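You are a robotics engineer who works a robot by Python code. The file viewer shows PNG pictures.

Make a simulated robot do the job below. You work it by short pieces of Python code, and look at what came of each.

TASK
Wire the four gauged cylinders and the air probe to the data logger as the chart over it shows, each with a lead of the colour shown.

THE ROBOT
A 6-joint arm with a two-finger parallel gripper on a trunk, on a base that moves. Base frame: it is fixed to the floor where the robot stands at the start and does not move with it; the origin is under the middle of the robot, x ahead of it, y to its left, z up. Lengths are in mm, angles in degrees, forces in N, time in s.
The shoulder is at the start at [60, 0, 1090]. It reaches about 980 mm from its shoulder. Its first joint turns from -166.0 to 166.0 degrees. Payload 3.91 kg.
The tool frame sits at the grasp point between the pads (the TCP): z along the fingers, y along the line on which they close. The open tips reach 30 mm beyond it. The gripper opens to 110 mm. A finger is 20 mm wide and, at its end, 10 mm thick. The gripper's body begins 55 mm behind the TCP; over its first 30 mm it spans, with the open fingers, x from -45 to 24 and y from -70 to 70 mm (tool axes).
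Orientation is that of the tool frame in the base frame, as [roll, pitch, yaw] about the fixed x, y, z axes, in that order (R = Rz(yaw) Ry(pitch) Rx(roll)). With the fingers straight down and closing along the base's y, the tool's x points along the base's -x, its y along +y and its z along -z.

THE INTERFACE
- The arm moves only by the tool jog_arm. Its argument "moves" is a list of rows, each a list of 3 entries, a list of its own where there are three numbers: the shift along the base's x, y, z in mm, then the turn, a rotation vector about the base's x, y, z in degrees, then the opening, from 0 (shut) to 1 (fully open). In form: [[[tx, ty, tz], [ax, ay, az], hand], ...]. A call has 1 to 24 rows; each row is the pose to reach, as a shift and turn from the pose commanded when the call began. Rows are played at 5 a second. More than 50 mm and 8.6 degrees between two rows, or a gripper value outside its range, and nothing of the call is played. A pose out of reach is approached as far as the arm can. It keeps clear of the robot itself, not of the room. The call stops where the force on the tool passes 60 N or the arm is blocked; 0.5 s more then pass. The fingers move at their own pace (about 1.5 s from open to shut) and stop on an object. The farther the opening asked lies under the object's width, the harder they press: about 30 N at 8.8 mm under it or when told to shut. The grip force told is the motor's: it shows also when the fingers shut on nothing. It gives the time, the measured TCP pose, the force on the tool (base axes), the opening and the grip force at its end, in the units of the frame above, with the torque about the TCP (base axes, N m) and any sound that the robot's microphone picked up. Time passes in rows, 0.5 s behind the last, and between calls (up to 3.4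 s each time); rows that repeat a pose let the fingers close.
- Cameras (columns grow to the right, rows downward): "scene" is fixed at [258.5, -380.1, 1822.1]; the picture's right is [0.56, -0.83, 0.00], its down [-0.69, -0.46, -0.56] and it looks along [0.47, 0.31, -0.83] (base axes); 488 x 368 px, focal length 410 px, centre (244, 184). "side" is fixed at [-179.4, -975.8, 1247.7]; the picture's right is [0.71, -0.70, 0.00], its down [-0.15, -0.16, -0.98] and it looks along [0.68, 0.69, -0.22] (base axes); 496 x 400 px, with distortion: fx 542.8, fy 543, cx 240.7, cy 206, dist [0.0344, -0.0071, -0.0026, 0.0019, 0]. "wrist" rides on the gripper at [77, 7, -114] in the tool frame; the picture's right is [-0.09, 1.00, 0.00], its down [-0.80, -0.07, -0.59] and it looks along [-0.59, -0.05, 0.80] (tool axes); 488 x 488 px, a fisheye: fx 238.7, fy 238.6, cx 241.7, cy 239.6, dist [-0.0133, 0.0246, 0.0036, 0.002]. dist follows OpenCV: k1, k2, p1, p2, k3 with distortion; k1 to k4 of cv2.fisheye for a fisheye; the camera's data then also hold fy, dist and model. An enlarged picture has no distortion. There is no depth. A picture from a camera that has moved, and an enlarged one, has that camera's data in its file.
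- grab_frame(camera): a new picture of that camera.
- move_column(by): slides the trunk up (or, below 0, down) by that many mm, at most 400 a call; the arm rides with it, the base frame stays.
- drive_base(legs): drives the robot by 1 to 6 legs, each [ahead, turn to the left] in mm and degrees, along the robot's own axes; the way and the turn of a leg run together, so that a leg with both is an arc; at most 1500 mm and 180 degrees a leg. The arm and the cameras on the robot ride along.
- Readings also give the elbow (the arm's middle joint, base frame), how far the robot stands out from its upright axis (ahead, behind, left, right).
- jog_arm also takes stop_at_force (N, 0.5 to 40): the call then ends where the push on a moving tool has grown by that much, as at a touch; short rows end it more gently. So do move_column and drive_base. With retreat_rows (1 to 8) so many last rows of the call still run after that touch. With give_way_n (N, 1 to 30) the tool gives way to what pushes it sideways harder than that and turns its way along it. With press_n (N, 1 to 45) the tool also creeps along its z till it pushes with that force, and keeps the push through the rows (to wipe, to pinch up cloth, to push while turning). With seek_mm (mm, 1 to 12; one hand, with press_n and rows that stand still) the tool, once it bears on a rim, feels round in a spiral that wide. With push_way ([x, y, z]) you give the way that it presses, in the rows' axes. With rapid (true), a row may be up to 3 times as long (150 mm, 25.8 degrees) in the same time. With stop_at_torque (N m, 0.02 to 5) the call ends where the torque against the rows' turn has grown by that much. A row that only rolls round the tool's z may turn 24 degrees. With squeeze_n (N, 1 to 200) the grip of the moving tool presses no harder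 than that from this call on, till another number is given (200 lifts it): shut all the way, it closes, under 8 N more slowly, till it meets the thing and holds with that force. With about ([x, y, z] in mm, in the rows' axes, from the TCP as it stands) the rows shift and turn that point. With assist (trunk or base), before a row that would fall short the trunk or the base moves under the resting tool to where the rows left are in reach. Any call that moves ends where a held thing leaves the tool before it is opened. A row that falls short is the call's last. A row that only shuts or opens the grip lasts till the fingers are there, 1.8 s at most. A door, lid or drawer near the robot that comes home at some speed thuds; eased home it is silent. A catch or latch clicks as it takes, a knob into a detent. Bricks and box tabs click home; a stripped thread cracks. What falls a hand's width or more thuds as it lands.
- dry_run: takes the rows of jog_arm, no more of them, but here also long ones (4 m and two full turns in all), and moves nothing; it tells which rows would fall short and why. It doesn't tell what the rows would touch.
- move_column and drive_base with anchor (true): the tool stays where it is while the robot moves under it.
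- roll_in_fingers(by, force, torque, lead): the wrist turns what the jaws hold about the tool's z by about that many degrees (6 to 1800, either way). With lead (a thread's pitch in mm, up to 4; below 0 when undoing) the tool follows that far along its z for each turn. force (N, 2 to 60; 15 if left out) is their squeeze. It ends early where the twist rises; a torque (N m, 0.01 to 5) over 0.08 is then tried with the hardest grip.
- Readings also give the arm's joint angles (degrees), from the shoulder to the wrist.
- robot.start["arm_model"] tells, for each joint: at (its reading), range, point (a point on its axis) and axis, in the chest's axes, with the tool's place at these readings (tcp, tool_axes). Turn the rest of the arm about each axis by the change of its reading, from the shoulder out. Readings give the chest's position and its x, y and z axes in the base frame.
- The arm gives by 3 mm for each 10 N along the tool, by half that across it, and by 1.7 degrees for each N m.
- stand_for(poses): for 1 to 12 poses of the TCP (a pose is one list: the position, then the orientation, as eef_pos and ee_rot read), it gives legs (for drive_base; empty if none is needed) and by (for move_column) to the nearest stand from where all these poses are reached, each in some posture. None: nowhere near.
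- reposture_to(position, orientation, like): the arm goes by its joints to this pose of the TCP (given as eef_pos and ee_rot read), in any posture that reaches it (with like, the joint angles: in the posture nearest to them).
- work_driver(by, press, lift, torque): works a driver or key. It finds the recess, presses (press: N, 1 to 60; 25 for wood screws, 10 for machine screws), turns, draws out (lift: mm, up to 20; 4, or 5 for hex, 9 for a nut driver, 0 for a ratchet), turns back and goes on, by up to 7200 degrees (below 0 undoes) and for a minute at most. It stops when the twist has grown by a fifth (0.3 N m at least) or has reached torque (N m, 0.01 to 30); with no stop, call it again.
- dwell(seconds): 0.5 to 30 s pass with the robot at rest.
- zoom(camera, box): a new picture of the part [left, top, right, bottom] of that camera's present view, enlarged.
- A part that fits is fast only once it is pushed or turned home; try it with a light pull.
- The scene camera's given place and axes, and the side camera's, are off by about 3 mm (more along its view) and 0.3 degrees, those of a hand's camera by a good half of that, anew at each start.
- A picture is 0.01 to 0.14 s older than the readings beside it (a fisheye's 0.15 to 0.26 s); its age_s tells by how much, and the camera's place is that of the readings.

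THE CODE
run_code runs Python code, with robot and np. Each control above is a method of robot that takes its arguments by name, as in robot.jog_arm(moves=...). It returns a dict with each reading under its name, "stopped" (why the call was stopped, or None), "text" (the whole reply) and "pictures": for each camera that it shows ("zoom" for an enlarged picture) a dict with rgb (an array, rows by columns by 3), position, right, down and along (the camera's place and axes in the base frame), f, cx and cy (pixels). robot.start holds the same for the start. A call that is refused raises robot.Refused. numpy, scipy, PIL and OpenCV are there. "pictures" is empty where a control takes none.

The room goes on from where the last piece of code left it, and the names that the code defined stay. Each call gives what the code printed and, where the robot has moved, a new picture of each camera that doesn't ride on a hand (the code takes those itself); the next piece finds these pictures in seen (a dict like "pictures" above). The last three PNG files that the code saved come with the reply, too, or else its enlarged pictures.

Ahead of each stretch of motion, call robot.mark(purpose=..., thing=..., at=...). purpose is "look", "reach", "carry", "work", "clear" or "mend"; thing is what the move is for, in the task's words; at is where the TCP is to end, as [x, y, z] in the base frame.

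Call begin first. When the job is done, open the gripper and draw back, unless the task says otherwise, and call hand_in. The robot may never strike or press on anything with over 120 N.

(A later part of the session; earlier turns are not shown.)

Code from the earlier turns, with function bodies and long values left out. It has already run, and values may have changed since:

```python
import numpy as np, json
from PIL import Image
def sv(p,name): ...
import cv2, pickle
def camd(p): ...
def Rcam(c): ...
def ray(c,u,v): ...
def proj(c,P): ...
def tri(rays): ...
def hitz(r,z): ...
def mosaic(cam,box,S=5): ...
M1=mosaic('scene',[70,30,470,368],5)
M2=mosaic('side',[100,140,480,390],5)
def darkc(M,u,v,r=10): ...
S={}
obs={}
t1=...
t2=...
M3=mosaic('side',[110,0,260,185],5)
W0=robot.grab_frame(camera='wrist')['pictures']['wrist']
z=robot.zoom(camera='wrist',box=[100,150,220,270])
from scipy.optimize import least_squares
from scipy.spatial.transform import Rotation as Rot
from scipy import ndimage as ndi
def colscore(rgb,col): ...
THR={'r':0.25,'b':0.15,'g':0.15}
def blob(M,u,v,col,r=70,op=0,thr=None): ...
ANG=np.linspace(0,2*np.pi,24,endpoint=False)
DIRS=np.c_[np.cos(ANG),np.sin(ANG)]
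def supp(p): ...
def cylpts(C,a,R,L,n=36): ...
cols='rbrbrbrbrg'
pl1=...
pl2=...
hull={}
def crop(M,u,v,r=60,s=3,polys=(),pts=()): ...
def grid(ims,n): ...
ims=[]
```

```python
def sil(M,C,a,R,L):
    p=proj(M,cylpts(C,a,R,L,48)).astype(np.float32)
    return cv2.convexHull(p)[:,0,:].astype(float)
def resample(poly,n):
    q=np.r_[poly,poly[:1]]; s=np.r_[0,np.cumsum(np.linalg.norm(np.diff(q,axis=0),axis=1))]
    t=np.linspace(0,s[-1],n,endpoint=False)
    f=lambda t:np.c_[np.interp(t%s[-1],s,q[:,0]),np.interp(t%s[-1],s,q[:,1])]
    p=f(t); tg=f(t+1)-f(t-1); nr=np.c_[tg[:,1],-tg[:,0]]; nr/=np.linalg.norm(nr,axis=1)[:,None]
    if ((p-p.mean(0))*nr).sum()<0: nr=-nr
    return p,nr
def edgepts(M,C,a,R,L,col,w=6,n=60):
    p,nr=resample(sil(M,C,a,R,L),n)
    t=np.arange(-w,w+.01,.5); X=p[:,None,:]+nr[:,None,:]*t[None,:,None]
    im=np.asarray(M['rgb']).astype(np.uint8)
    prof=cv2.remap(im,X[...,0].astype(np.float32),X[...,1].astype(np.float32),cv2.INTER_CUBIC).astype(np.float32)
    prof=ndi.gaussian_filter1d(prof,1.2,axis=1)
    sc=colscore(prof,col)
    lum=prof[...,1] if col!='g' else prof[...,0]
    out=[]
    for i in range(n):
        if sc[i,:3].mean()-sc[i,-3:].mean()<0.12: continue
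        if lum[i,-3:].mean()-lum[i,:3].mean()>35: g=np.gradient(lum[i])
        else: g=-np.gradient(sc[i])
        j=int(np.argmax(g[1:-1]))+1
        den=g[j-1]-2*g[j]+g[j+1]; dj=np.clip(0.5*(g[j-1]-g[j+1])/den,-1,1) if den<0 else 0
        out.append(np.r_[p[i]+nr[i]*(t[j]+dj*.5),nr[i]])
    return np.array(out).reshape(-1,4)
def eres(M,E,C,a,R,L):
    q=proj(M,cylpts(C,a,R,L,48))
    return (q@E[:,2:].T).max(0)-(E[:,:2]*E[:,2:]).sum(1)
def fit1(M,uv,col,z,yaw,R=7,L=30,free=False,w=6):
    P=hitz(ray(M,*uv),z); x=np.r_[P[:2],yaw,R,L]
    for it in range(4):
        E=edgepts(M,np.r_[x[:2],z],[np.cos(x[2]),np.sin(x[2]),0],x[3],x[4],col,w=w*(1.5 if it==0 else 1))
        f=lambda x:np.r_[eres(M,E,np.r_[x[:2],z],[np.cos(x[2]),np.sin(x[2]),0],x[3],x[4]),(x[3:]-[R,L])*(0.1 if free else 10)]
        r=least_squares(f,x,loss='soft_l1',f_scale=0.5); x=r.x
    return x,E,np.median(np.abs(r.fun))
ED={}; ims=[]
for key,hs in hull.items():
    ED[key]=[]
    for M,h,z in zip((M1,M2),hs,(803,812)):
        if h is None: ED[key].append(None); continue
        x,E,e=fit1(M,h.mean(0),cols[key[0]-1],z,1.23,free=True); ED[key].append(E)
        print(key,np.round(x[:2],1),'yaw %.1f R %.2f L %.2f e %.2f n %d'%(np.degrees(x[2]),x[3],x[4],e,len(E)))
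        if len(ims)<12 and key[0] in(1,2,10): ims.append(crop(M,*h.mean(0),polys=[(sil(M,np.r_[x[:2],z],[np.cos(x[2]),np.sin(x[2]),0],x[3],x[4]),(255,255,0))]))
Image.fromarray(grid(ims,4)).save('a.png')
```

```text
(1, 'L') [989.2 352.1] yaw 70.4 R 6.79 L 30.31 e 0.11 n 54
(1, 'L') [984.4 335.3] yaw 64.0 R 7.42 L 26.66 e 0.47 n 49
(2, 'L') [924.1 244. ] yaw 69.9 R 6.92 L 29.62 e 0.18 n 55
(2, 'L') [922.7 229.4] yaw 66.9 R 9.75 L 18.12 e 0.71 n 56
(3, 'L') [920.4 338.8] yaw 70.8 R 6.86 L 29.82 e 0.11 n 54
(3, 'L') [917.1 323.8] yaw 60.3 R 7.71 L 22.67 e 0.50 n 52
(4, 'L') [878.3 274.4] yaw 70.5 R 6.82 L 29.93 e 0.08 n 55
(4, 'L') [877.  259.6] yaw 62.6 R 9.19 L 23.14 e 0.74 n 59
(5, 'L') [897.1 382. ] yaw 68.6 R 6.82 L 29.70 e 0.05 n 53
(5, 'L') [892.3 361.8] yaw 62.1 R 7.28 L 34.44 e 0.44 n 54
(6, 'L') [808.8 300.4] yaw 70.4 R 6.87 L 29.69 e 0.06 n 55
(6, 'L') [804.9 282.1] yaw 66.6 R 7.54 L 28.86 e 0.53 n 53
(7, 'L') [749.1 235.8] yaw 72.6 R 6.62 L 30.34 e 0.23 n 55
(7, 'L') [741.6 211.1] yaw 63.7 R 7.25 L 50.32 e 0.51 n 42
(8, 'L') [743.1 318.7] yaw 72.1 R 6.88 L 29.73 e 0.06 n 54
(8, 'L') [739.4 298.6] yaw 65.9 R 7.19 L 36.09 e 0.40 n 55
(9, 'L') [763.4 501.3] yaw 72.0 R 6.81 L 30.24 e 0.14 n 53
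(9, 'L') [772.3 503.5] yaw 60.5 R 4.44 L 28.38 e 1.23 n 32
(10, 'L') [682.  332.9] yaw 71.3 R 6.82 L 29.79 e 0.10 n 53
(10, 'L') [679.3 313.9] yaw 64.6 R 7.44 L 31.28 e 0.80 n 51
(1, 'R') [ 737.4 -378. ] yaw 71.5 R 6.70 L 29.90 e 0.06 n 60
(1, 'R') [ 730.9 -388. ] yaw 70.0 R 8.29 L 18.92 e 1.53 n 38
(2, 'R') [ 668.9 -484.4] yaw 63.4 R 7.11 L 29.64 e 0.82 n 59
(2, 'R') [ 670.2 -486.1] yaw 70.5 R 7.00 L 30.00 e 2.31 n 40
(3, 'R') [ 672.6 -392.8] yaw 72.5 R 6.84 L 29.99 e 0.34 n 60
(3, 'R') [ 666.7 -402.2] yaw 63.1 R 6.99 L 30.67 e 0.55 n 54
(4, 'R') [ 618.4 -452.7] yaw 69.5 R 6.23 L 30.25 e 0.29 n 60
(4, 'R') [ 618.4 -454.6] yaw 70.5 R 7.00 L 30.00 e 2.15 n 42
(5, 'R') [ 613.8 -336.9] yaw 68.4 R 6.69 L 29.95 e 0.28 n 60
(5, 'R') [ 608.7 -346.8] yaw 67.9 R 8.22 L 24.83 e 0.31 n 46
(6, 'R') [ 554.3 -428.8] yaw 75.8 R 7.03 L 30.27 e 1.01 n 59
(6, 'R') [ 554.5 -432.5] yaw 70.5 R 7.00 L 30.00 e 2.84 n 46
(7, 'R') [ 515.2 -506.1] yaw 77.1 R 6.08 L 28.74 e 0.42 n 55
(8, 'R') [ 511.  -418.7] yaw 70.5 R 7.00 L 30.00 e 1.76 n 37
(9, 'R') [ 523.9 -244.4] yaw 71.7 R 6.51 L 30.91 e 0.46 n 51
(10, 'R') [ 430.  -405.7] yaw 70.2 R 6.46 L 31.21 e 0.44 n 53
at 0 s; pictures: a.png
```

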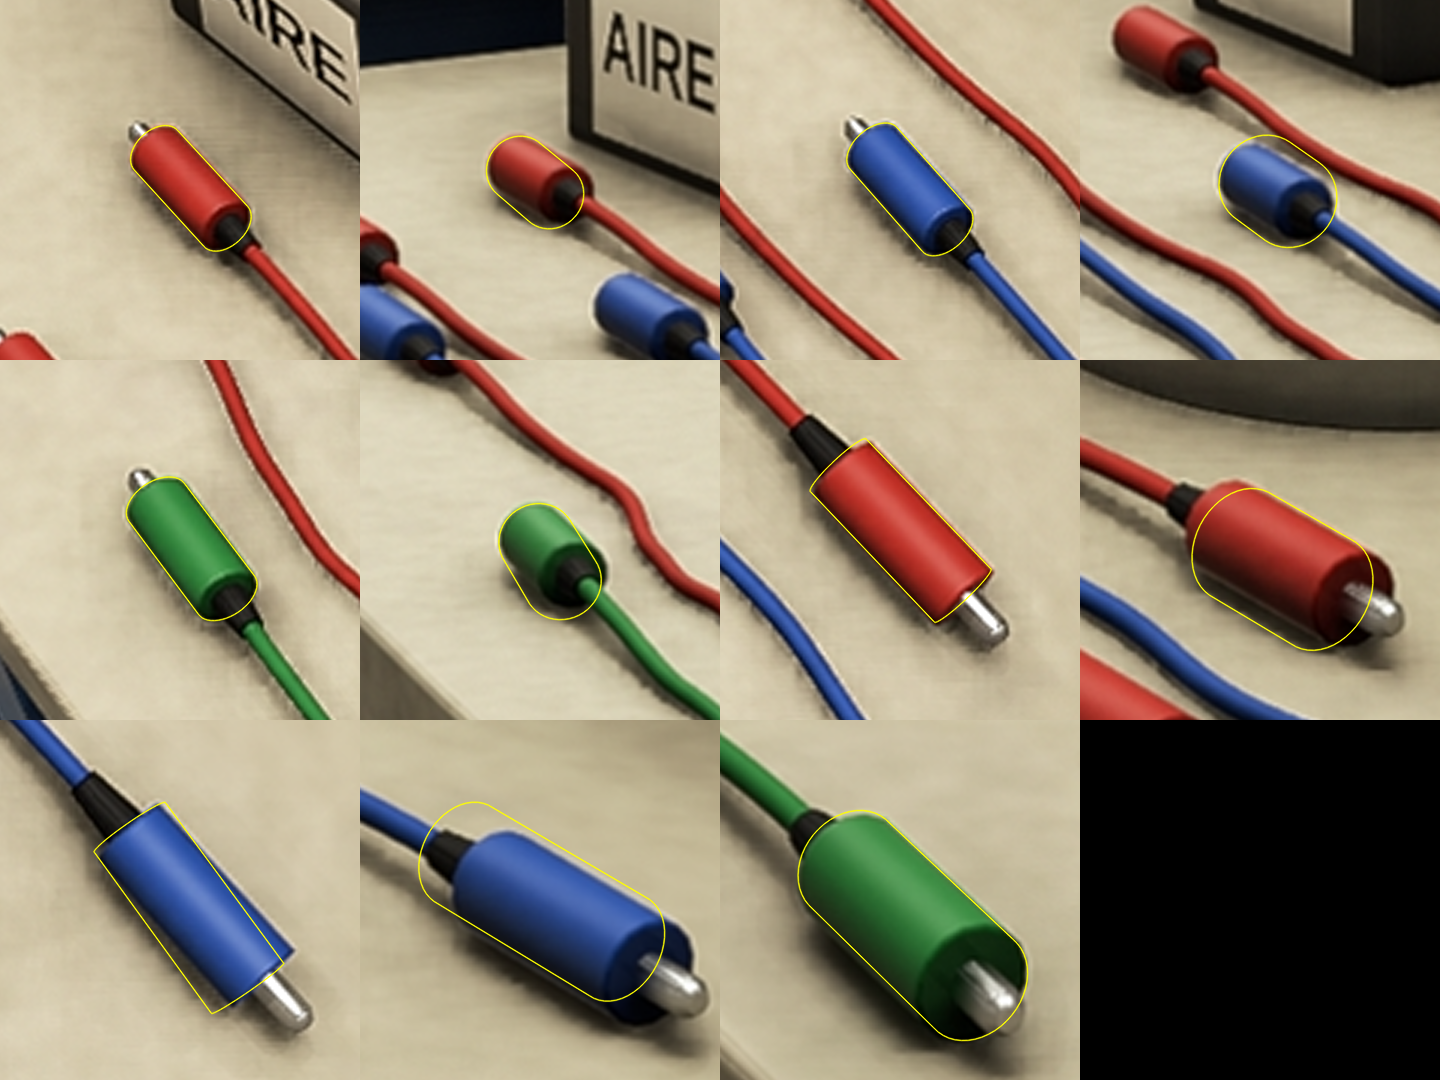

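```python
def edgepts(M,C,a,R,L,col,w=6,n=60):
    p,nr=resample(sil(M,C,a,R,L),n)
    t=np.arange(-w,w+.01,.5); X=p[:,None,:]+nr[:,None,:]*t[None,:,None]
    im=np.asarray(M['rgb']).astype(np.uint8)
    prof=cv2.remap(im,X[...,0].astype(np.float32),X[...,1].astype(np.float32),cv2.INTER_CUBIC).astype(np.float32)
    prof=ndi.gaussian_filter1d(prof,1.2,axis=1)
    sc=colscore(prof,col)
    lum=prof[...,1] if col!='g' else prof[...,0]
    if col=='b': lum=prof[...,0]
    out=[]
    for i in range(n):
        if sc[i,:4].max()-sc[i,-4:].min()<0.12 or sc[i,:4].max()<0.1: continue
        g=-np.gradient(sc[i]); j=int(np.argmax(g[1:-1]))+1
        gl=np.gradient(lum[i]); lo,hi=max(1,j-3),min(len(t)-1,j+5); j2=lo+int(np.argmax(gl[lo:hi]))
        if gl[j2]>5: g=gl;j=j2
        den=g[j-1]-2*g[j]+g[j+1]; dj=np.clip(0.5*(g[j-1]-g[j+1])/den,-1,1) if den<0 else 0
        out.append(np.r_[p[i]+nr[i]*(t[j]+dj*.5),nr[i]])
    return np.array(out).reshape(-1,4)
def gn(f,x,steps,it=8,c=1.0,npri=0):
    x=np.array(x,float); steps=np.array(steps,float)
    for k in range(it):
        r=f(x); J=np.array([(f(x+np.eye(len(x))[i]*steps[i])-f(x-np.eye(len(x))[i]*steps[i]))/2 for i in range(len(x))]).T
        cc=max(c,1.5*np.median(np.abs(r[:len(r)-npri])))
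        w=1/(1+(r/cc)**2)
        if npri: w[-npri:]=1
        x=x-np.linalg.solve(J.T@(J*w[:,None])+1e-6*np.eye(len(x)),J.T@(w*r))*steps
    return x,f(x)
def fit1(M,uv,col,z,yaw,R=7,L=30,free=False,w=6):
    P=hitz(ray(M,*uv),z); x=np.r_[P[:2],yaw,R,L]
    for it in range(4):
        E=edgepts(M,np.r_[x[:2],z],[np.cos(x[2]),np.sin(x[2]),0],x[3],x[4],col,w=w*(1.5 if it==0 else 1))
        f=lambda x:np.r_[eres(M,E,np.r_[x[:2],z],[np.cos(x[2]),np.sin(x[2]),0],x[3],x[4]),(x[3:]-[R,L])*(0.3 if free else 10)]
        x,r=gn(f,x,[.1,.1,.01,.1,.1],it=4,npri=2)
    return x,E,np.median(np.abs(r))
ED={}; ims=[]
for key,hs in hull.items():
    ED[key]=[]
    for M,h,z in zip((M1,M2),hs,(803,812)):
        if h is None: ED[key].append(None); continue
        x,E,e=fit1(M,h.mean(0),cols[key[0]-1],z,1.23,free=True); ED[key].append(E)
        print(key,np.round(x[:2],1),'yaw %.1f R %.2f L %.2f e %.2f n %d'%(np.degrees(x[2]),x[3],x[4],e,len(E)))
        if len(ims)<12 and key[0] in(1,2,10): ims.append(crop(M,*h.mean(0),polys=[(sil(M,np.r_[x[:2],z],[np.cos(x[2]),np.sin(x[2]),0],x[3],x[4]),(255,255,0))]))
Image.fromarray(grid(ims,4)).save('a.png')
# fingers
T0=np.array([352.0,-327.8,1144.0]); R0=np.diag([-1.,1,-1])
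def box(lo,hi):
    return np.array([[x,y,z] for x in(lo[0],hi[0]) for y in(lo[1],hi[1]) for z in(lo[2],hi[2])],float)
BE=[(0,1),(0,2),(0,4),(1,3),(1,5),(2,3),(2,6),(3,7),(4,5),(4,6),(5,7),(6,7)]
def boxpolys(M,T,R,lo,hi,c=(255,255,0)):
    q=proj(M,T+box(lo,hi)@R.T); return [(q[list(e)],c) for e in BE]
pol=boxpolys(M3,T0,R0,[-10,55,-40],[10,65,30])+boxpolys(M3,T0,R0,[-10,-65,-40],[10,-55,30])+boxpolys(M3,T0,R0,[-24,-52,-75],[24,52,-55],(0,255,255))
g=M3.copy(); g['rgb']=(255*(M3['rgb']/255.)**0.6).astype(np.uint8)
Image.fromarray(crop(g,410,660,r=260,s=3,polys=pol)).save('b.png')
```

```text
(1, 'L') [989.3 352.2] yaw 70.6 R 6.84 L 29.84 e 0.07 n 54
(1, 'L') [987.1 336.1] yaw 70.2 R 6.61 L 30.85 e 0.18 n 53
(2, 'L') [924.2 244. ] yaw 70.5 R 6.82 L 29.67 e 0.09 n 54
(2, 'L') [922.4 229.2] yaw 71.3 R 6.46 L 30.87 e 0.32 n 49
(3, 'L') [920.4 338.7] yaw 71.1 R 6.83 L 29.56 e 0.05 n 54
(3, 'L') [919.  323.2] yaw 71.3 R 6.57 L 29.67 e 0.19 n 55
(4, 'L') [878.3 274.4] yaw 70.2 R 6.80 L 29.80 e 0.05 n 54
(4, 'L') [880.7 262.1] yaw 70.0 R 8.26 L 26.77 e 0.54 n 54
(5, 'L') [897.1 381.9] yaw 68.4 R 6.85 L 29.49 e 0.05 n 53
(5, 'L') [895.8 365.6] yaw 68.0 R 6.58 L 30.45 e 0.15 n 56
(6, 'L') [808.8 300.3] yaw 70.7 R 6.86 L 29.49 e 0.04 n 54
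(6, 'L') [807.9 285. ] yaw 70.3 R 6.56 L 30.40 e 0.15 n 51
(7, 'L') [749.1 235.9] yaw 72.6 R 6.86 L 29.56 e 0.06 n 55
(7, 'L') [748.5 221.2] yaw 71.6 R 6.58 L 30.69 e 0.18 n 56
(8, 'L') [743.1 318.6] yaw 72.3 R 6.88 L 29.59 e 0.06 n 54
(8, 'L') [743.  303.1] yaw 72.0 R 6.55 L 30.25 e 0.18 n 52
(9, 'L') [763.4 501.4] yaw 72.1 R 6.84 L 29.88 e 0.11 n 53
(9, 'L') [766.  487.5] yaw 67.2 R 6.84 L 38.82 e 0.93 n 57
(10, 'L') [682.  332.8] yaw 71.1 R 6.87 L 29.58 e 0.10 n 53
(10, 'L') [682.1 316.8] yaw 70.4 R 6.62 L 30.46 e 0.11 n 55
(1, 'R') [ 737.5 -378. ] yaw 69.6 R 6.61 L 29.98 e 0.11 n 60
(1, 'R') [ 733.8 -387. ] yaw 70.1 R 6.60 L 30.49 e 0.18 n 55
(2, 'R') [ 670.1 -484.8] yaw 68.4 R 6.34 L 30.32 e 0.14 n 60
(2, 'R') [ 667.4 -490.5] yaw 70.5 R 6.61 L 29.44 e 0.12 n 46
(3, 'R') [ 672.6 -392.8] yaw 71.5 R 6.81 L 30.14 e 0.05 n 60
(3, 'R') [ 669.6 -401.5] yaw 70.5 R 6.62 L 30.43 e 0.24 n 54
(4, 'R') [ 618.3 -452.6] yaw 66.5 R 6.46 L 30.11 e 0.56 n 60
(4, 'R') [ 615.3 -460.6] yaw 69.6 R 6.55 L 30.55 e 0.31 n 54
(5, 'R') [ 613.7 -337.1] yaw 68.5 R 6.66 L 30.38 e 0.28 n 60
(5, 'R') [ 611.4 -346.1] yaw 67.9 R 6.53 L 30.81 e 0.40 n 53
(6, 'R') [ 554.1 -428.7] yaw 68.5 R 6.34 L 30.32 e 0.07 n 60
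(6, 'R') [ 551.8 -436.7] yaw 69.6 R 6.58 L 30.69 e 0.49 n 54
(7, 'R') [ 514.8 -507.2] yaw 71.7 R 6.58 L 30.48 e 0.21 n 54
(8, 'R') [ 507.6 -425.1] yaw 72.8 R 6.46 L 30.16 e 0.40 n 53
(9, 'R') [ 523.8 -244.5] yaw 71.5 R 6.52 L 30.97 e 0.43 n 53
(10, 'R') [ 430.  -405.7] yaw 70.4 R 6.48 L 31.04 e 0.38 n 54
at 0 s; pictures: a.png, b.png
```

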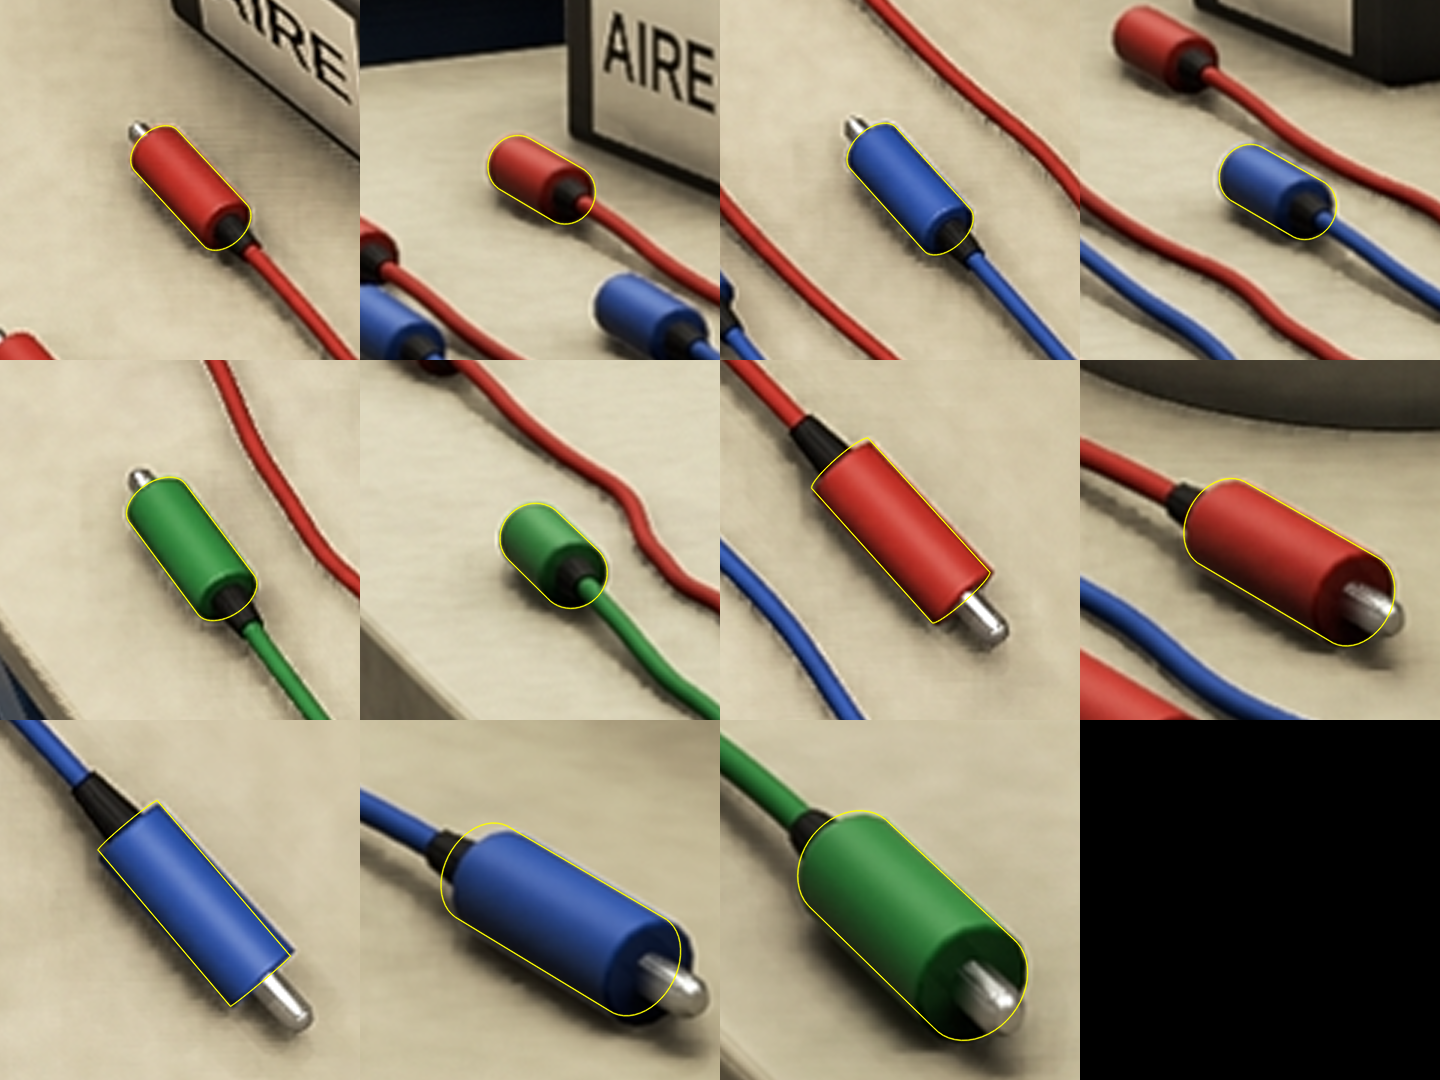

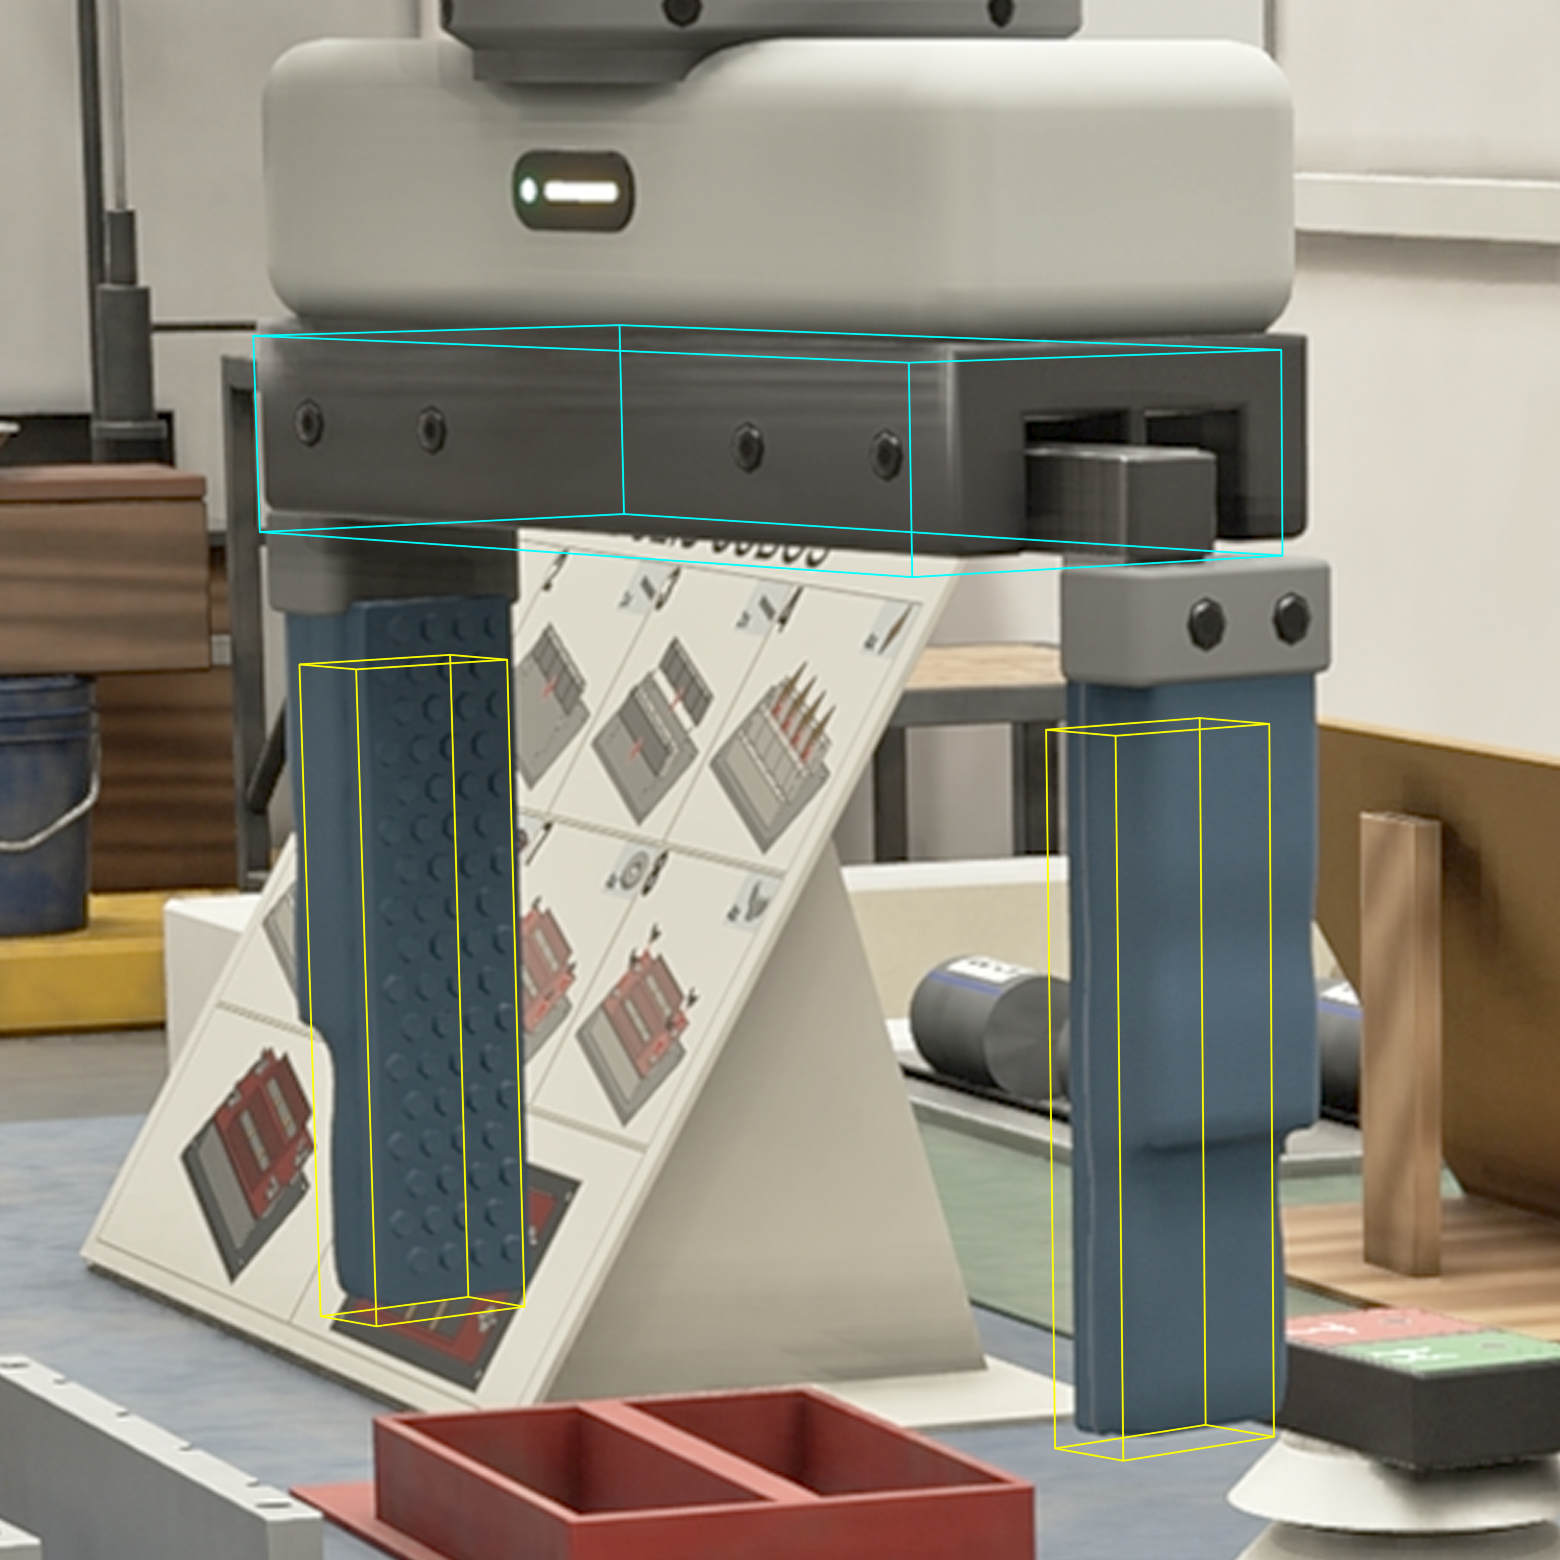

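```python
def zoomat(cam,base,P,half=41):
    H,W=base['rgb'].shape[:2]
    u,v=proj(base,P)[0]; hw=half; hh=half*H/W
    l=int(round(min(max(0,u-hw),W-2*hw))); t=int(round(min(max(0,v-hh),H-2*hh)))
    p=robot.zoom(camera=cam,box=[l,t,int(l+2*hw),int(t+2*hh)])['pictures']['zoom']
    c=camd(p); c['rgb']=np.asarray(p['rgb']).astype(np.uint8); return c
def full(p):
    c=camd(p); c['rgb']=np.asarray(p['rgb']).astype(np.uint8); return c
Wb=full(W0)
PX={}
for key,hs in hull.items():
    PX[key]={}
    for nm,M,h,z in zip(('scene','side'),(M1,M2),hs,(803,812)):
        if h is None: continue
        x,E,e=fit1(M,h.mean(0),cols[key[0]-1],z,1.23,R=6.7)
        x,E,e=fit1(M,proj(M,np.r_[x[:2],z])[0],cols[key[0]-1],z,x[2],R=6.7)
        PX[key][nm]=(M,proj(M,np.r_[x[:2],z])[0],e,x)
ims=[]
for key in [(10,'R'),(9,'R'),(8,'R'),(6,'R'),(5,'R'),(4,'R'),(10,'L'),(8,'L'),(7,'L'),(9,'L'),(6,'L')]:
    x=(PX[key].get('scene') or PX[key]['side'])[3]
    z=zoomat('wrist',Wb,np.r_[x[:2],806])
    h=blob(z,*proj(z,np.r_[x[:2],806])[0],cols[key[0]-1],op=15,r=120)
    x,E,e=fit1(z,h.mean(0),cols[key[0]-1],806,1.23,R=6.7,w=7)
    PX[key]['wrist']=(z,proj(z,np.r_[x[:2],806])[0],e,x)
    print(key,x[:2],round(np.degrees(x[2]),1),round(e,2),len(E),z['f'])
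    ims.append(crop(z,*h.mean(0),r=90,s=2,polys=[(sil(z,np.r_[x[:2],806],[np.cos(x[2]),np.sin(x[2]),0],x[3],x[4]),(255,255,0))]))
Image.fromarray(grid(ims,4)).save('a.png')
```

```text
(10, 'R') [ 431.7 -398.1] 71.2 0.36 60 1220.1
(9, 'R') [ 525.4 -236.1] 70.6 0.58 59 1302.2
(8, 'R') [ 509.6 -417.7] 69.7 0.69 60 1317.3
(6, 'R') [ 554.4 -429. ] 67.8 0.65 60 1342.5
(5, 'R') [ 613.7 -337.5] 69.8 0.37 60 1385.4
(4, 'R') [ 617.8 -452.5] 63.7 0.77 60 1340.5
(10, 'L') [679.5 324.7] 70.1 0.28 44 604.4
(8, 'L') [597.9 254.2] 70.8 0.62 45 605.2
(7, 'L') [746.2 229.6] 70.4 0.42 49 690.1
Traceback (most recent call last):
  File "code11", line 24, in <module>
    x,E,e=fit1(z,h.mean(0),cols[key[0]-1],806,1.23,R=6.7,w=7)
                 ^^^^^^
AttributeError: 'NoneType' object has no attribute 'mean'
at 0 s; pictures: 077_zoom.png, 078_zoom.png, 079_zoom.png
```

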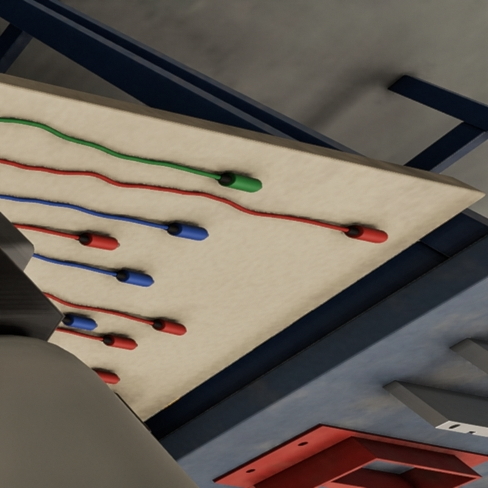

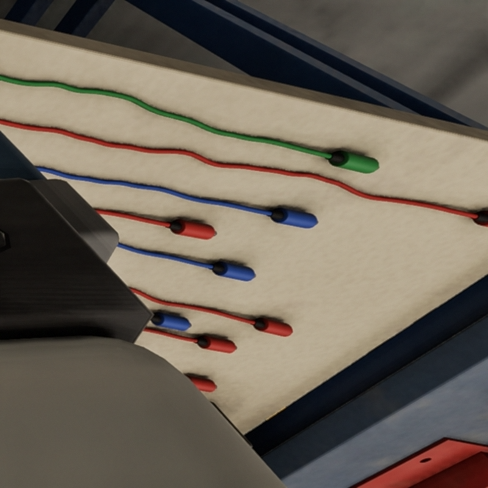

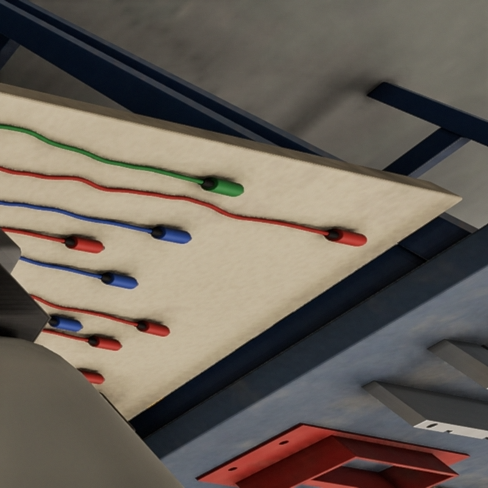

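```python
del PX[(8,'L')]['wrist']
def corr(M,d):
    c=dict(M); Rd=Rot.from_rotvec(np.radians(d[3:6])).as_matrix(); R=Rcam(M)@Rd.T
    c['position']=np.array(M['position'])+d[:3]; c['right'],c['down'],c['along']=R; return c
def miss(M,uv,P):
    o,d=ray(M,*uv); R=Rcam(M); e1=np.cross(d,R[1]); e1/=np.linalg.norm(e1); e2=np.cross(d,e1)
    return np.array([(P-o)@e1,(P-o)@e2])
keys=list(PX)
# finger corners seen in side mosaic M3 (crop coords /3 + offset)
fc=[((1075,1429),[10,-55,30]),((527,1290),[-10,55,30]),((379,1305),[10,55,30])]
fc=[((u/3+150,v/3+400),T0+R0@np.array(p)) for (u,v),p in fc]
tk=list(t1)
t1c={k:darkc(M1,*t1[k],r=9) for k in t1}
def unpack(x):
    return dict(scene=x[:6],side=x[6:12],wrist=x[12:18]),x[18],x[19:23],x[23:23+2*len(keys)].reshape(-1,2)
def sockL(lg,k):
    psi=lg[3]; V=np.array([-np.sin(psi),np.cos(psi),0]); i=(k-1)%5; j=(k-1)//5
    return lg[:3]+V*(2-i)*50+np.array([0,0,54*(1-j)])
def resBA(x):
    D,zp,lg,pp=unpack(x); r=[]
    C1,C2=corr(M1,D['scene']),corr(M2,D['side'])
    for k in range(1,11):
        r+=[miss(C1,obs[k][0],sockL(lg,k))/0.3,miss(C2,obs[k][1],sockL(lg,k))/0.3]
    for key,p in zip(keys,pp):
        for nm,(M,uv,e,_) in PX[key].items():
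            r.append(miss(corr(M,D[nm]),uv,np.r_[p,zp])/0.5)
    C3=corr(M3,D['side'])
    for uv,P in fc: r.append(miss(C3,uv,P)/1.5)
    for nm,sp,sr in(('scene',3,.3),('side',3,.3),('wrist',2,.2)): r+=[D[nm][:3]/sp,D[nm][3:]/sr]
    return np.concatenate(r)
x0=np.r_[np.zeros(18),806,920,-110,838,-0.316,np.concatenate([(PX[k].get('scene') or PX[k]['side'])[3][:2] for k in keys])]
r=least_squares(resBA,x0,loss='soft_l1',x_scale='jac')
D,zp,lg,pp=unpack(r.x); np.set_printoptions(precision=2)
print(D,zp,lg[:3],np.degrees(lg[3]),np.sqrt(np.mean(r.fun**2)))
cov=np.linalg.inv(r.jac.T@r.jac); print(np.sqrt(np.diag(cov))[:23])
psi=lg[3]; U=np.array([np.cos(psi),np.sin(psi),0]); V=np.array([-np.sin(psi),np.cos(psi),0]); Z=np.array([0,0,1.])
B=np.array([U,V,Z])
PL={k:np.r_[p,zp] for k,p in zip(keys,pp)}
for k in keys: print(k,B@PL[k])
C1,C2=corr(M1,D['scene']),corr(M2,D['side'])
for k in range(1,11): S[k]=sockL(lg,k); print(k,B@S[k])
for k in tk:
    P,e=tri([ray(C1,*t1c[k]),ray(C2,*t2[k])]); S[k]=P; print(k,B@P,np.round(e,1))
for n,a,b in [('table corner',(54,485),(37,405)),('logger tl',(975,480),(918,270)),('logger bl',(964,627),(915,503)),('logger back l',(1175,359),(1150,246)),('logger back r',(1506,633),(1456,337)),('AIRE base',(655,390),(645,399)),('chart bl',(1125,233),(1110,173)),('chart br',(1665,662),(1617,288))]:
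    P,e=tri([ray(C1,*a),ray(C2,*b)]);print(n,B@P,np.round(e,1))
```

```text
{'scene': array([ 2.49,  2.33, -1.97, -0.29, -0.06, -0.08]), 'side': array([ 0.09, -0.77,  0.52, -0.1 ,  0.13,  0.12]), 'wrist': array([ 0.54, -1.9 ,  0.8 , -0.04, -0.1 , -0.11])} 805.9158765821593 [ 921.28 -111.24  836.79] -17.989628157096796 0.5305078421250162
[2.75 2.68 2.15 0.12 0.15 0.14 2.06 2.08 1.09 0.04 0.08 0.13 1.59 2.01 1.54 0.1  0.17 0.14 1.16 1.96 2.32 1.26 0.  ]
(1, 'L') [834.15 631.1  805.92]
(2, 'L') [806.84 509.21 805.92]
(3, 'L') [773.22 597.36 805.92]
(4, 'L') [753.69 524.09 805.92]
(5, 'L') [737.93 630.84 805.92]
(6, 'L') [679.53 527.13 805.92]
(7, 'L') [642.84 448.44 805.92]
(8, 'L') [611.9  524.33 805.92]
(9, 'L') [575.1  702.18 805.92]
(10, 'L') [549.77 518.85 805.92]
(1, 'R') [ 820.8  -134.82  805.92]
(2, 'R') [ 789.84 -256.64  805.92]
(3, 'R') [ 763.91 -168.7   805.92]
(4, 'R') [ 730.68 -242.    805.92]
(5, 'R') [ 690.96 -133.71  805.92]
(6, 'R') [ 662.52 -239.03  805.92]
(7, 'R') [ 649.42 -317.87  805.92]
(8, 'R') [ 616.3  -242.07  805.92]
(9, 'R') [575.26 -63.91 805.92]
(10, 'R') [ 535.97 -247.37  805.92]
1 [910.6  278.73 890.79]
2 [910.6  228.73 890.79]
3 [910.6  178.73 890.79]
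4 [910.6  128.73 890.79]
5 [910.6   78.73 890.79]
6 [910.6  278.73 836.79]
7 [910.6  228.73 836.79]
8 [910.6  178.73 836.79]
9 [910.6  128.73 836.79]
10 [910.6   78.73 836.79]
AIRE-T [928.21 670.41 959.85] [2.7 2.7]
AIRE-H [929.   628.49 960.66] [0.2 0.2]
A-T [ 981.74  545.34 1020.02] [1.7 1.7]
A-E [ 980.49  502.7  1020.73] [1. 1.]
B-T [ 987.11  426.97 1020.47] [2.3 2.3]
B-E [ 984.43  385.13 1020.92] [0. 0.]
C-T [ 907.57  -24.83 1021.75] [0.1 0.1]
C-E [ 908.6   -66.69 1021.06] [0.3 0.3]
D-T [ 940.09 -202.2  1021.11] [0.3 0.3]
D-E [ 928.49 -242.41 1020.98] [0. 0.]
table corner [512.96 777.34 797.19] [0.1 0.1]
logger tl [910.79 309.41 938.37] [0.3 0.3]
logger bl [911.41 310.12 800.65] [0.2 0.2]
logger back l [1069.67  309.99  937.92] [0.6 0.6]
logger back r [1068.75   45.1   937.7 ] [0.3 0.3]
AIRE base [876.22 600.61 800.24] [0. 0.]
chart bl [1094.73  387.98  968.15] [0. 0.]
chart br [1092.74  -33.56  974.72] [3. 3.]
at 0 s; pictures: none, as the robot has not moved
```

```python
am=robot.start['arm_model']
def fk_model(q):
    pts=[np.array(p,float) for p in am['point']]; ax=[np.array(a,float) for a in am['axis']]
    tcp=np.array(am['tcp'],float); Rt=np.array(am['tool_axes'],float).T
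    for i in range(7):
        if i==2: continue
        a=ax[i]/np.linalg.norm(ax[i]); Rr=Rot.from_rotvec(a*np.radians(q[i]-am['at'][i])).as_matrix(); o=pts[i].copy()
        for j in range(i+1,7): pts[j]=o+Rr@(pts[j]-o); ax[j]=Rr@ax[j]
        tcp=o+Rr@(tcp-o); Rt=Rr@Rt
    return pts,ax,tcp,Rt
pts,ax,tcp,Rt=fk_model(np.zeros(7))
for p,a in zip(pts,ax): print(p,a)
print(tcp,Rt)
# overlay of coarse scene model
def circ(c,r,z): 
    t=np.linspace(0,2*np.pi,40); return np.c_[c[0]+r*np.cos(t),c[1]+r*np.sin(t),z+0*t]@B
CYL={'A':(972,524),'B':(976,407),'C':(898,-46),'D':(925,-219.5)}
im=M1['rgb'].copy()
for k,c in CYL.items():
    for z in(800,1000): cv2.polylines(im,[proj(C1,circ(c,50,z)).astype(np.int32)],True,(255,255,0),1)
for z in (860,925): cv2.polylines(im,[proj(C1,circ((919,649),40,z)).astype(np.int32)],True,(255,255,0),1)
q=proj(C1,box([876,601,800],[962,697,856])@B)
for e in BE: cv2.polylines(im,[q[list(e)].astype(np.int32)],True,(0,255,255),1)
Image.fromarray(im[:1400,500:]).save('a.png')
```

```text
[  60.     0.  -159.8] [ 0.  0. -1.]
[59.93 -0.07  0.2 ] [-0.  1.  0.]
[ 59.97  -0.02 120.21] [0. 0. 0.]
[ 97.7   -0.   400.19] [-0.  1. -0.]
[ 59.89  -0.04 518.56] [-0.  0.  1.]
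[ 59.89  -0.06 770.25] [-0.  1. -0.]
[ 59.88  -0.05 840.25] [-0.  0.  1.]
[ 59.84  -0.03 975.25] [[ 1. -0. -0.]
 [ 0.  1.  0.]
 [ 0. -0.  1.]]
at 0 s; pictures: a.png
```

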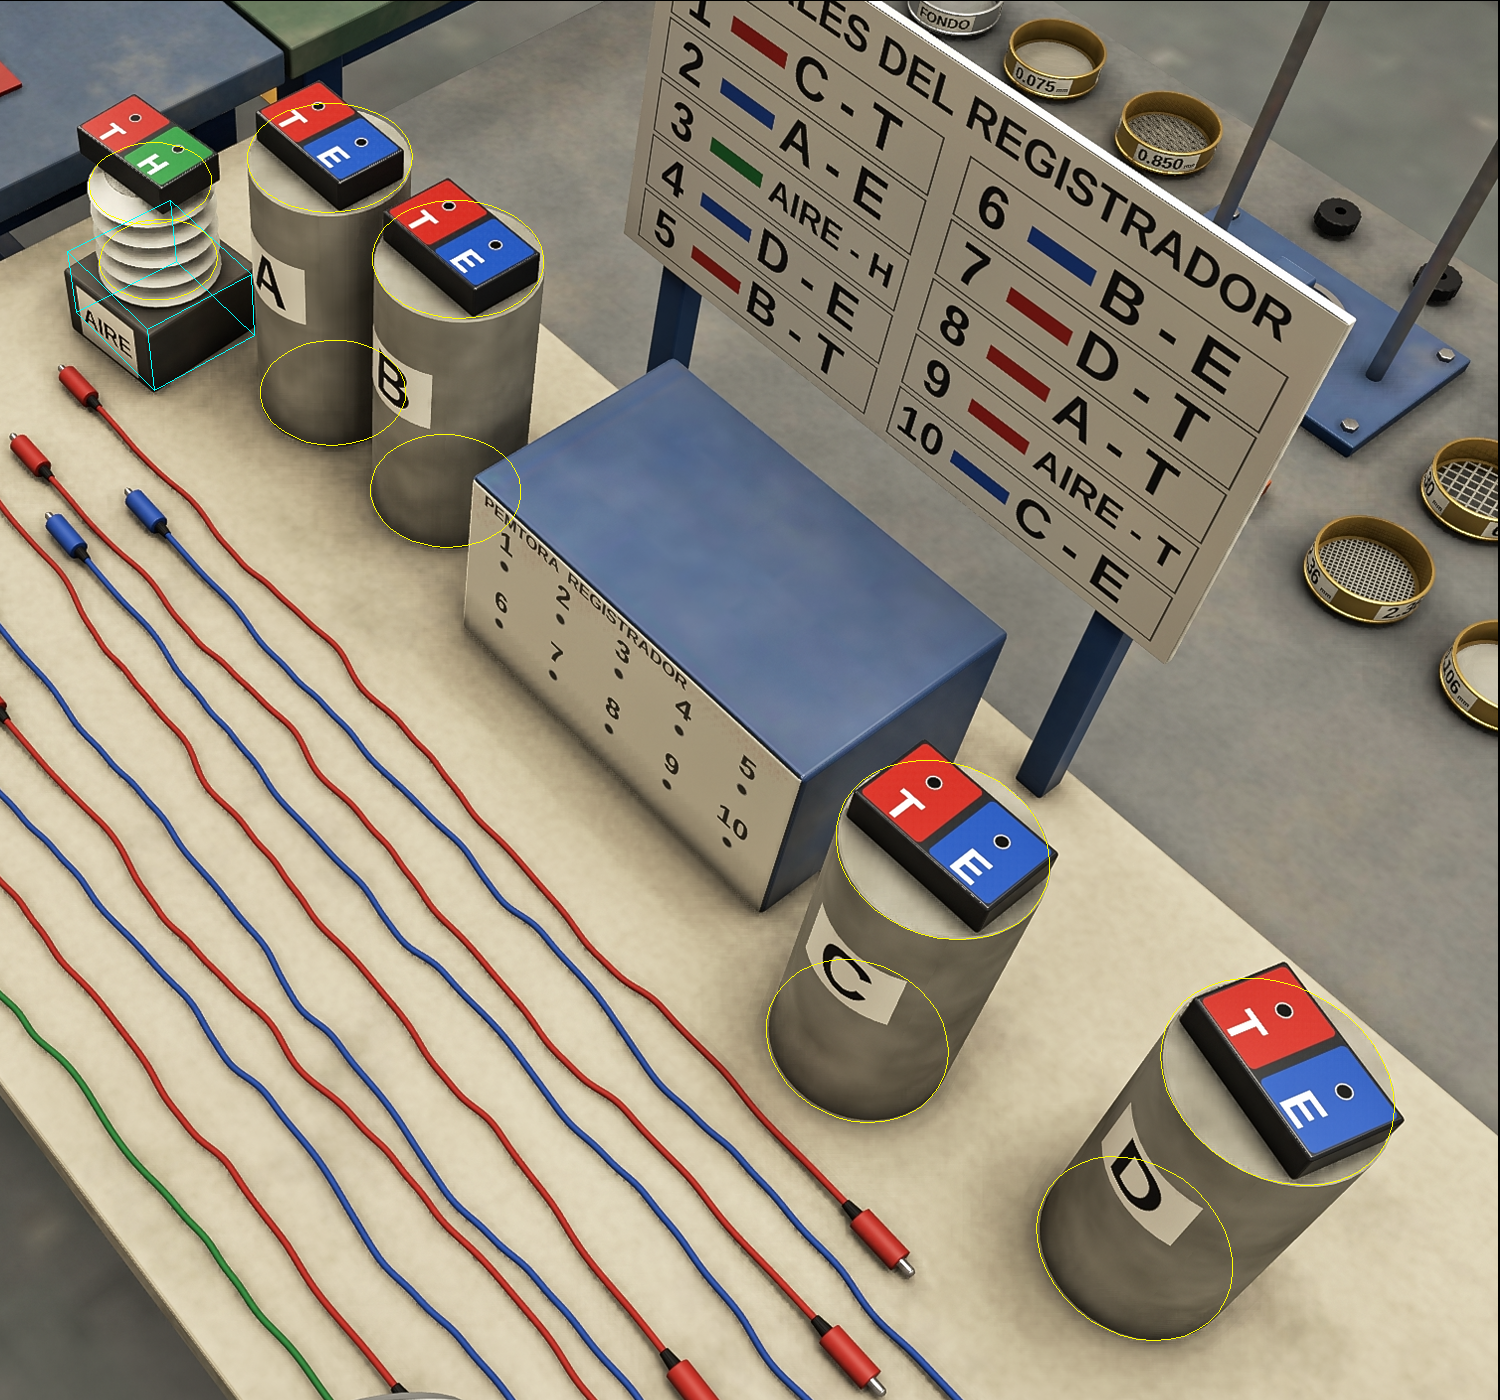

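```python
def Rz(a): return Rot.from_euler('z',a,degrees=True).as_matrix()
def Ry(a): return Rot.from_euler('y',a,degrees=True).as_matrix()
def unit(a): a=np.array(a,float); return a/np.linalg.norm(a)
LIM=np.array(am['range'],float)
def ik(P,R,stand,flip=False):
    # stand = (x,y,heading deg, chest z)
    Rb=Rz(stand[2]); W=Rb.T@(P-205*R[:,2]-[stand[0],stand[1],stand[3]])-[59.9,0,0]; Rl=Rb.T@R
    q1=-np.degrees(np.arctan2(W[1],W[0])); r=np.hypot(W[0],W[1]); d=np.hypot(r,W[2])
    l1=np.hypot(37.7,400); l2=np.hypot(37.8,370); a1=np.degrees(np.arctan2(37.7,400)); a2=np.degrees(np.arctan2(-37.8,370))
    c=(d*d-l1*l1-l2*l2)/(2*l1*l2)
    if abs(c)>1: return None
    e=np.degrees(np.arccos(c)); phi=np.degrees(np.arctan2(r,W[2]))
    b=phi-np.degrees(np.arctan2(l2*np.sin(np.radians(e)),l1+l2*np.cos(np.radians(e))))
    q2=b-a1; q4=e+a1-a2
    M=(Rz(-q1)@Ry(q2+q4)).T@Rl
    q6=np.degrees(np.arccos(np.clip(M[2,2],-1,1))); q5=np.degrees(np.arctan2(M[1,2],M[0,2])); q7=np.degrees(np.arctan2(M[2,1],-M[2,0]))
    if flip: q6=-q6; q5=(q5+360)%360-180; q7=(q7+360)%360-180
    return np.array([q1,q2,0,q4,q5,q6,q7])
print(ik(T0,R0,(0,0,0,1090)))
def toolR(p,n,th,typ):
    p=unit(p); n=unit(n-(n@p)*p); s,c=np.sin(np.radians(th)),np.cos(np.radians(th))
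    z=s*p-c*n; x=(c*p+s*n)*(1 if typ=='A' else -1)
    return np.array([x,np.cross(z,x),z]).T
def gpt(th,typ,h=5.7):
    # point of the pad (tool frame) at the middle of the contact line when the lowest corner is h under the plug's axis
    s,c=np.sin(np.radians(th)),np.cos(np.radians(th)); sg=1 if typ=='A' else -1
    a=np.array([-10,30-h/c])   # on the trailing edge
    b=np.array([-10+h/s,30]) if s>1e-6 and h/s<20 else np.array([10,30-(h-20*s)/c])
    m=(a+b)/2
    return np.array([sg*m[0],0,m[1]]),np.linalg.norm(a-b)
for th in(0,10,20,25,30,35,40,45): print(th,gpt(th,'A'))
def pose(C,p,n,th,typ):
    R=toolR(p,n,th,typ); return C-R@gpt(th,typ)[0],R
def allposes(thA,thB):
    o={}
    for (i,s),C in PL.items():
        for typ,th in(('A',thA),('B',thB)): o[('pick',i,s,typ)]=pose(C,V*(1 if s=='L' else -1),Z,th,typ)
    for k in range(1,11): o[('log',k)]=pose(S[k]-15*U,U,Z,thB,'B')
    for k in tk: o[('top',k)]=pose(S[k]+15*Z,-Z,-U,thA,'A')
    return o
o=allposes(40,35)
for su,sv_,cz in [(230,200,1090),(230,200,950),(200,200,950),(200,200,900),(170,200,950)]:
    xy=su*U+sv_*V; st=(xy[0],xy[1],-18,cz)
    Q={k:ik(*v,st) for k,v in o.items()}
    print('stand',su,sv_,cz,'unreach',[k for k in Q if Q[k] is None])
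    for grp in('pick','log','top'):
        A=np.array([q for k,q in Q.items() if k[0]==grp and q is not None])
        print('  ',grp,A.min(0).round(),A.max(0).round())
```

```text
[ 48.3    7.77   0.   108.89   0.    63.34 -48.3 ]
0 (array([ 0. ,  0. , 24.3]), np.float64(20.0))
10 (array([ 0.  ,  0.  , 25.98]), np.float64(20.3085322377149))
20 (array([-1.67,  0.  , 26.97]), np.float64(17.7352516262087))
25 (array([-3.26,  0.  , 26.86]), np.float64(14.881643098387977))
30 (array([-4.3 ,  0.  , 26.71]), np.float64(13.163586137523469))
35 (array([-5.03,  0.  , 26.52]), np.float64(12.131626606225401))
40 (array([-5.57,  0.  , 26.28]), np.float64(11.575863375497494))
45 (array([-5.97,  0.  , 25.97]), np.float64(11.399999999999999))
stand 230 200 1090 unreach []
   pick [ -53.   41.    0.   82. -135.   23. -177.] [ 52.  59.   0. 142. 127.  42. 179.]
   log [  -9.   36.    0.  112. -171.    7. -175.] [ 14.  44.   0. 115. 173.  13. 174.]
   top [ -46.   27.    0.   75.  -95.   15. -121.] [ 44.  52.   0. 111. 102.  36. 108.]
stand 230 200 950 unreach []
   pick [ -53.   15.    0.   84. -105.   21. -138.] [ 52.  46.   0. 144.  98.  45. 139.]
   log [ -9.  21.   0. 109. -45.   5. -62.] [ 14.  28.   0. 114.  51.  16.  52.]
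   top [-46.  16.   0.  69. -56.  22. -73.] [ 44.  43.   0. 102.  56.  45.  81.]
stand 200 200 950 unreach []
   pick [ -50.   18.    0.   77.  -98.   22. -134.] [ 49.  49.   0. 139.  92.  47. 136.]
   log [ -9.  25.   0. 103. -33.   7. -51.] [ 13.  31.   0. 108.  40.  18.  40.]
   top [-44.  20.   0.  62. -53.  24. -69.] [42. 46.  0. 97. 52. 46. 76.]
stand 200 200 900 unreach []
   pick [ -50.   10.    0.   75.  -83.   24. -119.] [ 49.  45.   0. 138.  79.  50. 121.]
   log [ -9.  21.   0. 100. -20.  14. -37.] [ 13.  27.   0. 106.  27.  24.  26.]
   top [-44.  18.   0.  56. -48.  29. -60.] [42. 45.  0. 92. 43. 51. 68.]
stand 170 200 950 unreach []
   pick [ -47.   20.    0.   69.  -92.   24. -130.] [ 46.  53.   0. 135.  87.  50. 133.]
   log [ -8.  29.   0.  97. -24.  10. -42.] [ 13.  34.   0. 102.  32.  20.  31.]
   top [-42.  23.   0.  54. -50.  25. -63.] [40. 50.  0. 91. 48. 47. 70.]
at 0 s; pictures: none, as the robot has not moved
```

```python
Sb=full(robot.grab_frame(camera='side')['pictures']['side']); Cb=full(robot.grab_frame(camera='scene')['pictures']['scene'])
z=robot.zoom(camera='side',box=[0,200,280,400]); sv(z['pictures']['zoom'],'a.png')
z=robot.zoom(camera='wrist',box=[220,0,420,200]); sv(z['pictures']['zoom'],'b.png')
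zc=full(z['pictures']['zoom'])
for uv in[(262,10),(266,75),(362,78)]: print([hitz(ray(Wb,*uv),h) for h in(200,300,400)])
z=robot.zoom(camera='wrist',box=[130,80,488,330]); sv(z['pictures']['zoom'],'c.png')
```

```text
[array([ -60.56, -209.86,  200.  ]), array([ -28.65, -220.36,  300.  ]), array([   3.26, -230.86,  400.  ])]
[array([ 226.61, -216.24,  200.  ]), array([ 231.34, -226.14,  300.  ]), array([ 236.07, -236.03,  400.  ])]
[array([224.73, 212.93, 200.  ]), array([229.64, 162.42, 300.  ]), array([234.55, 111.91, 400.  ])]
at 0 s; pictures: a.png, b.png, c.png
```

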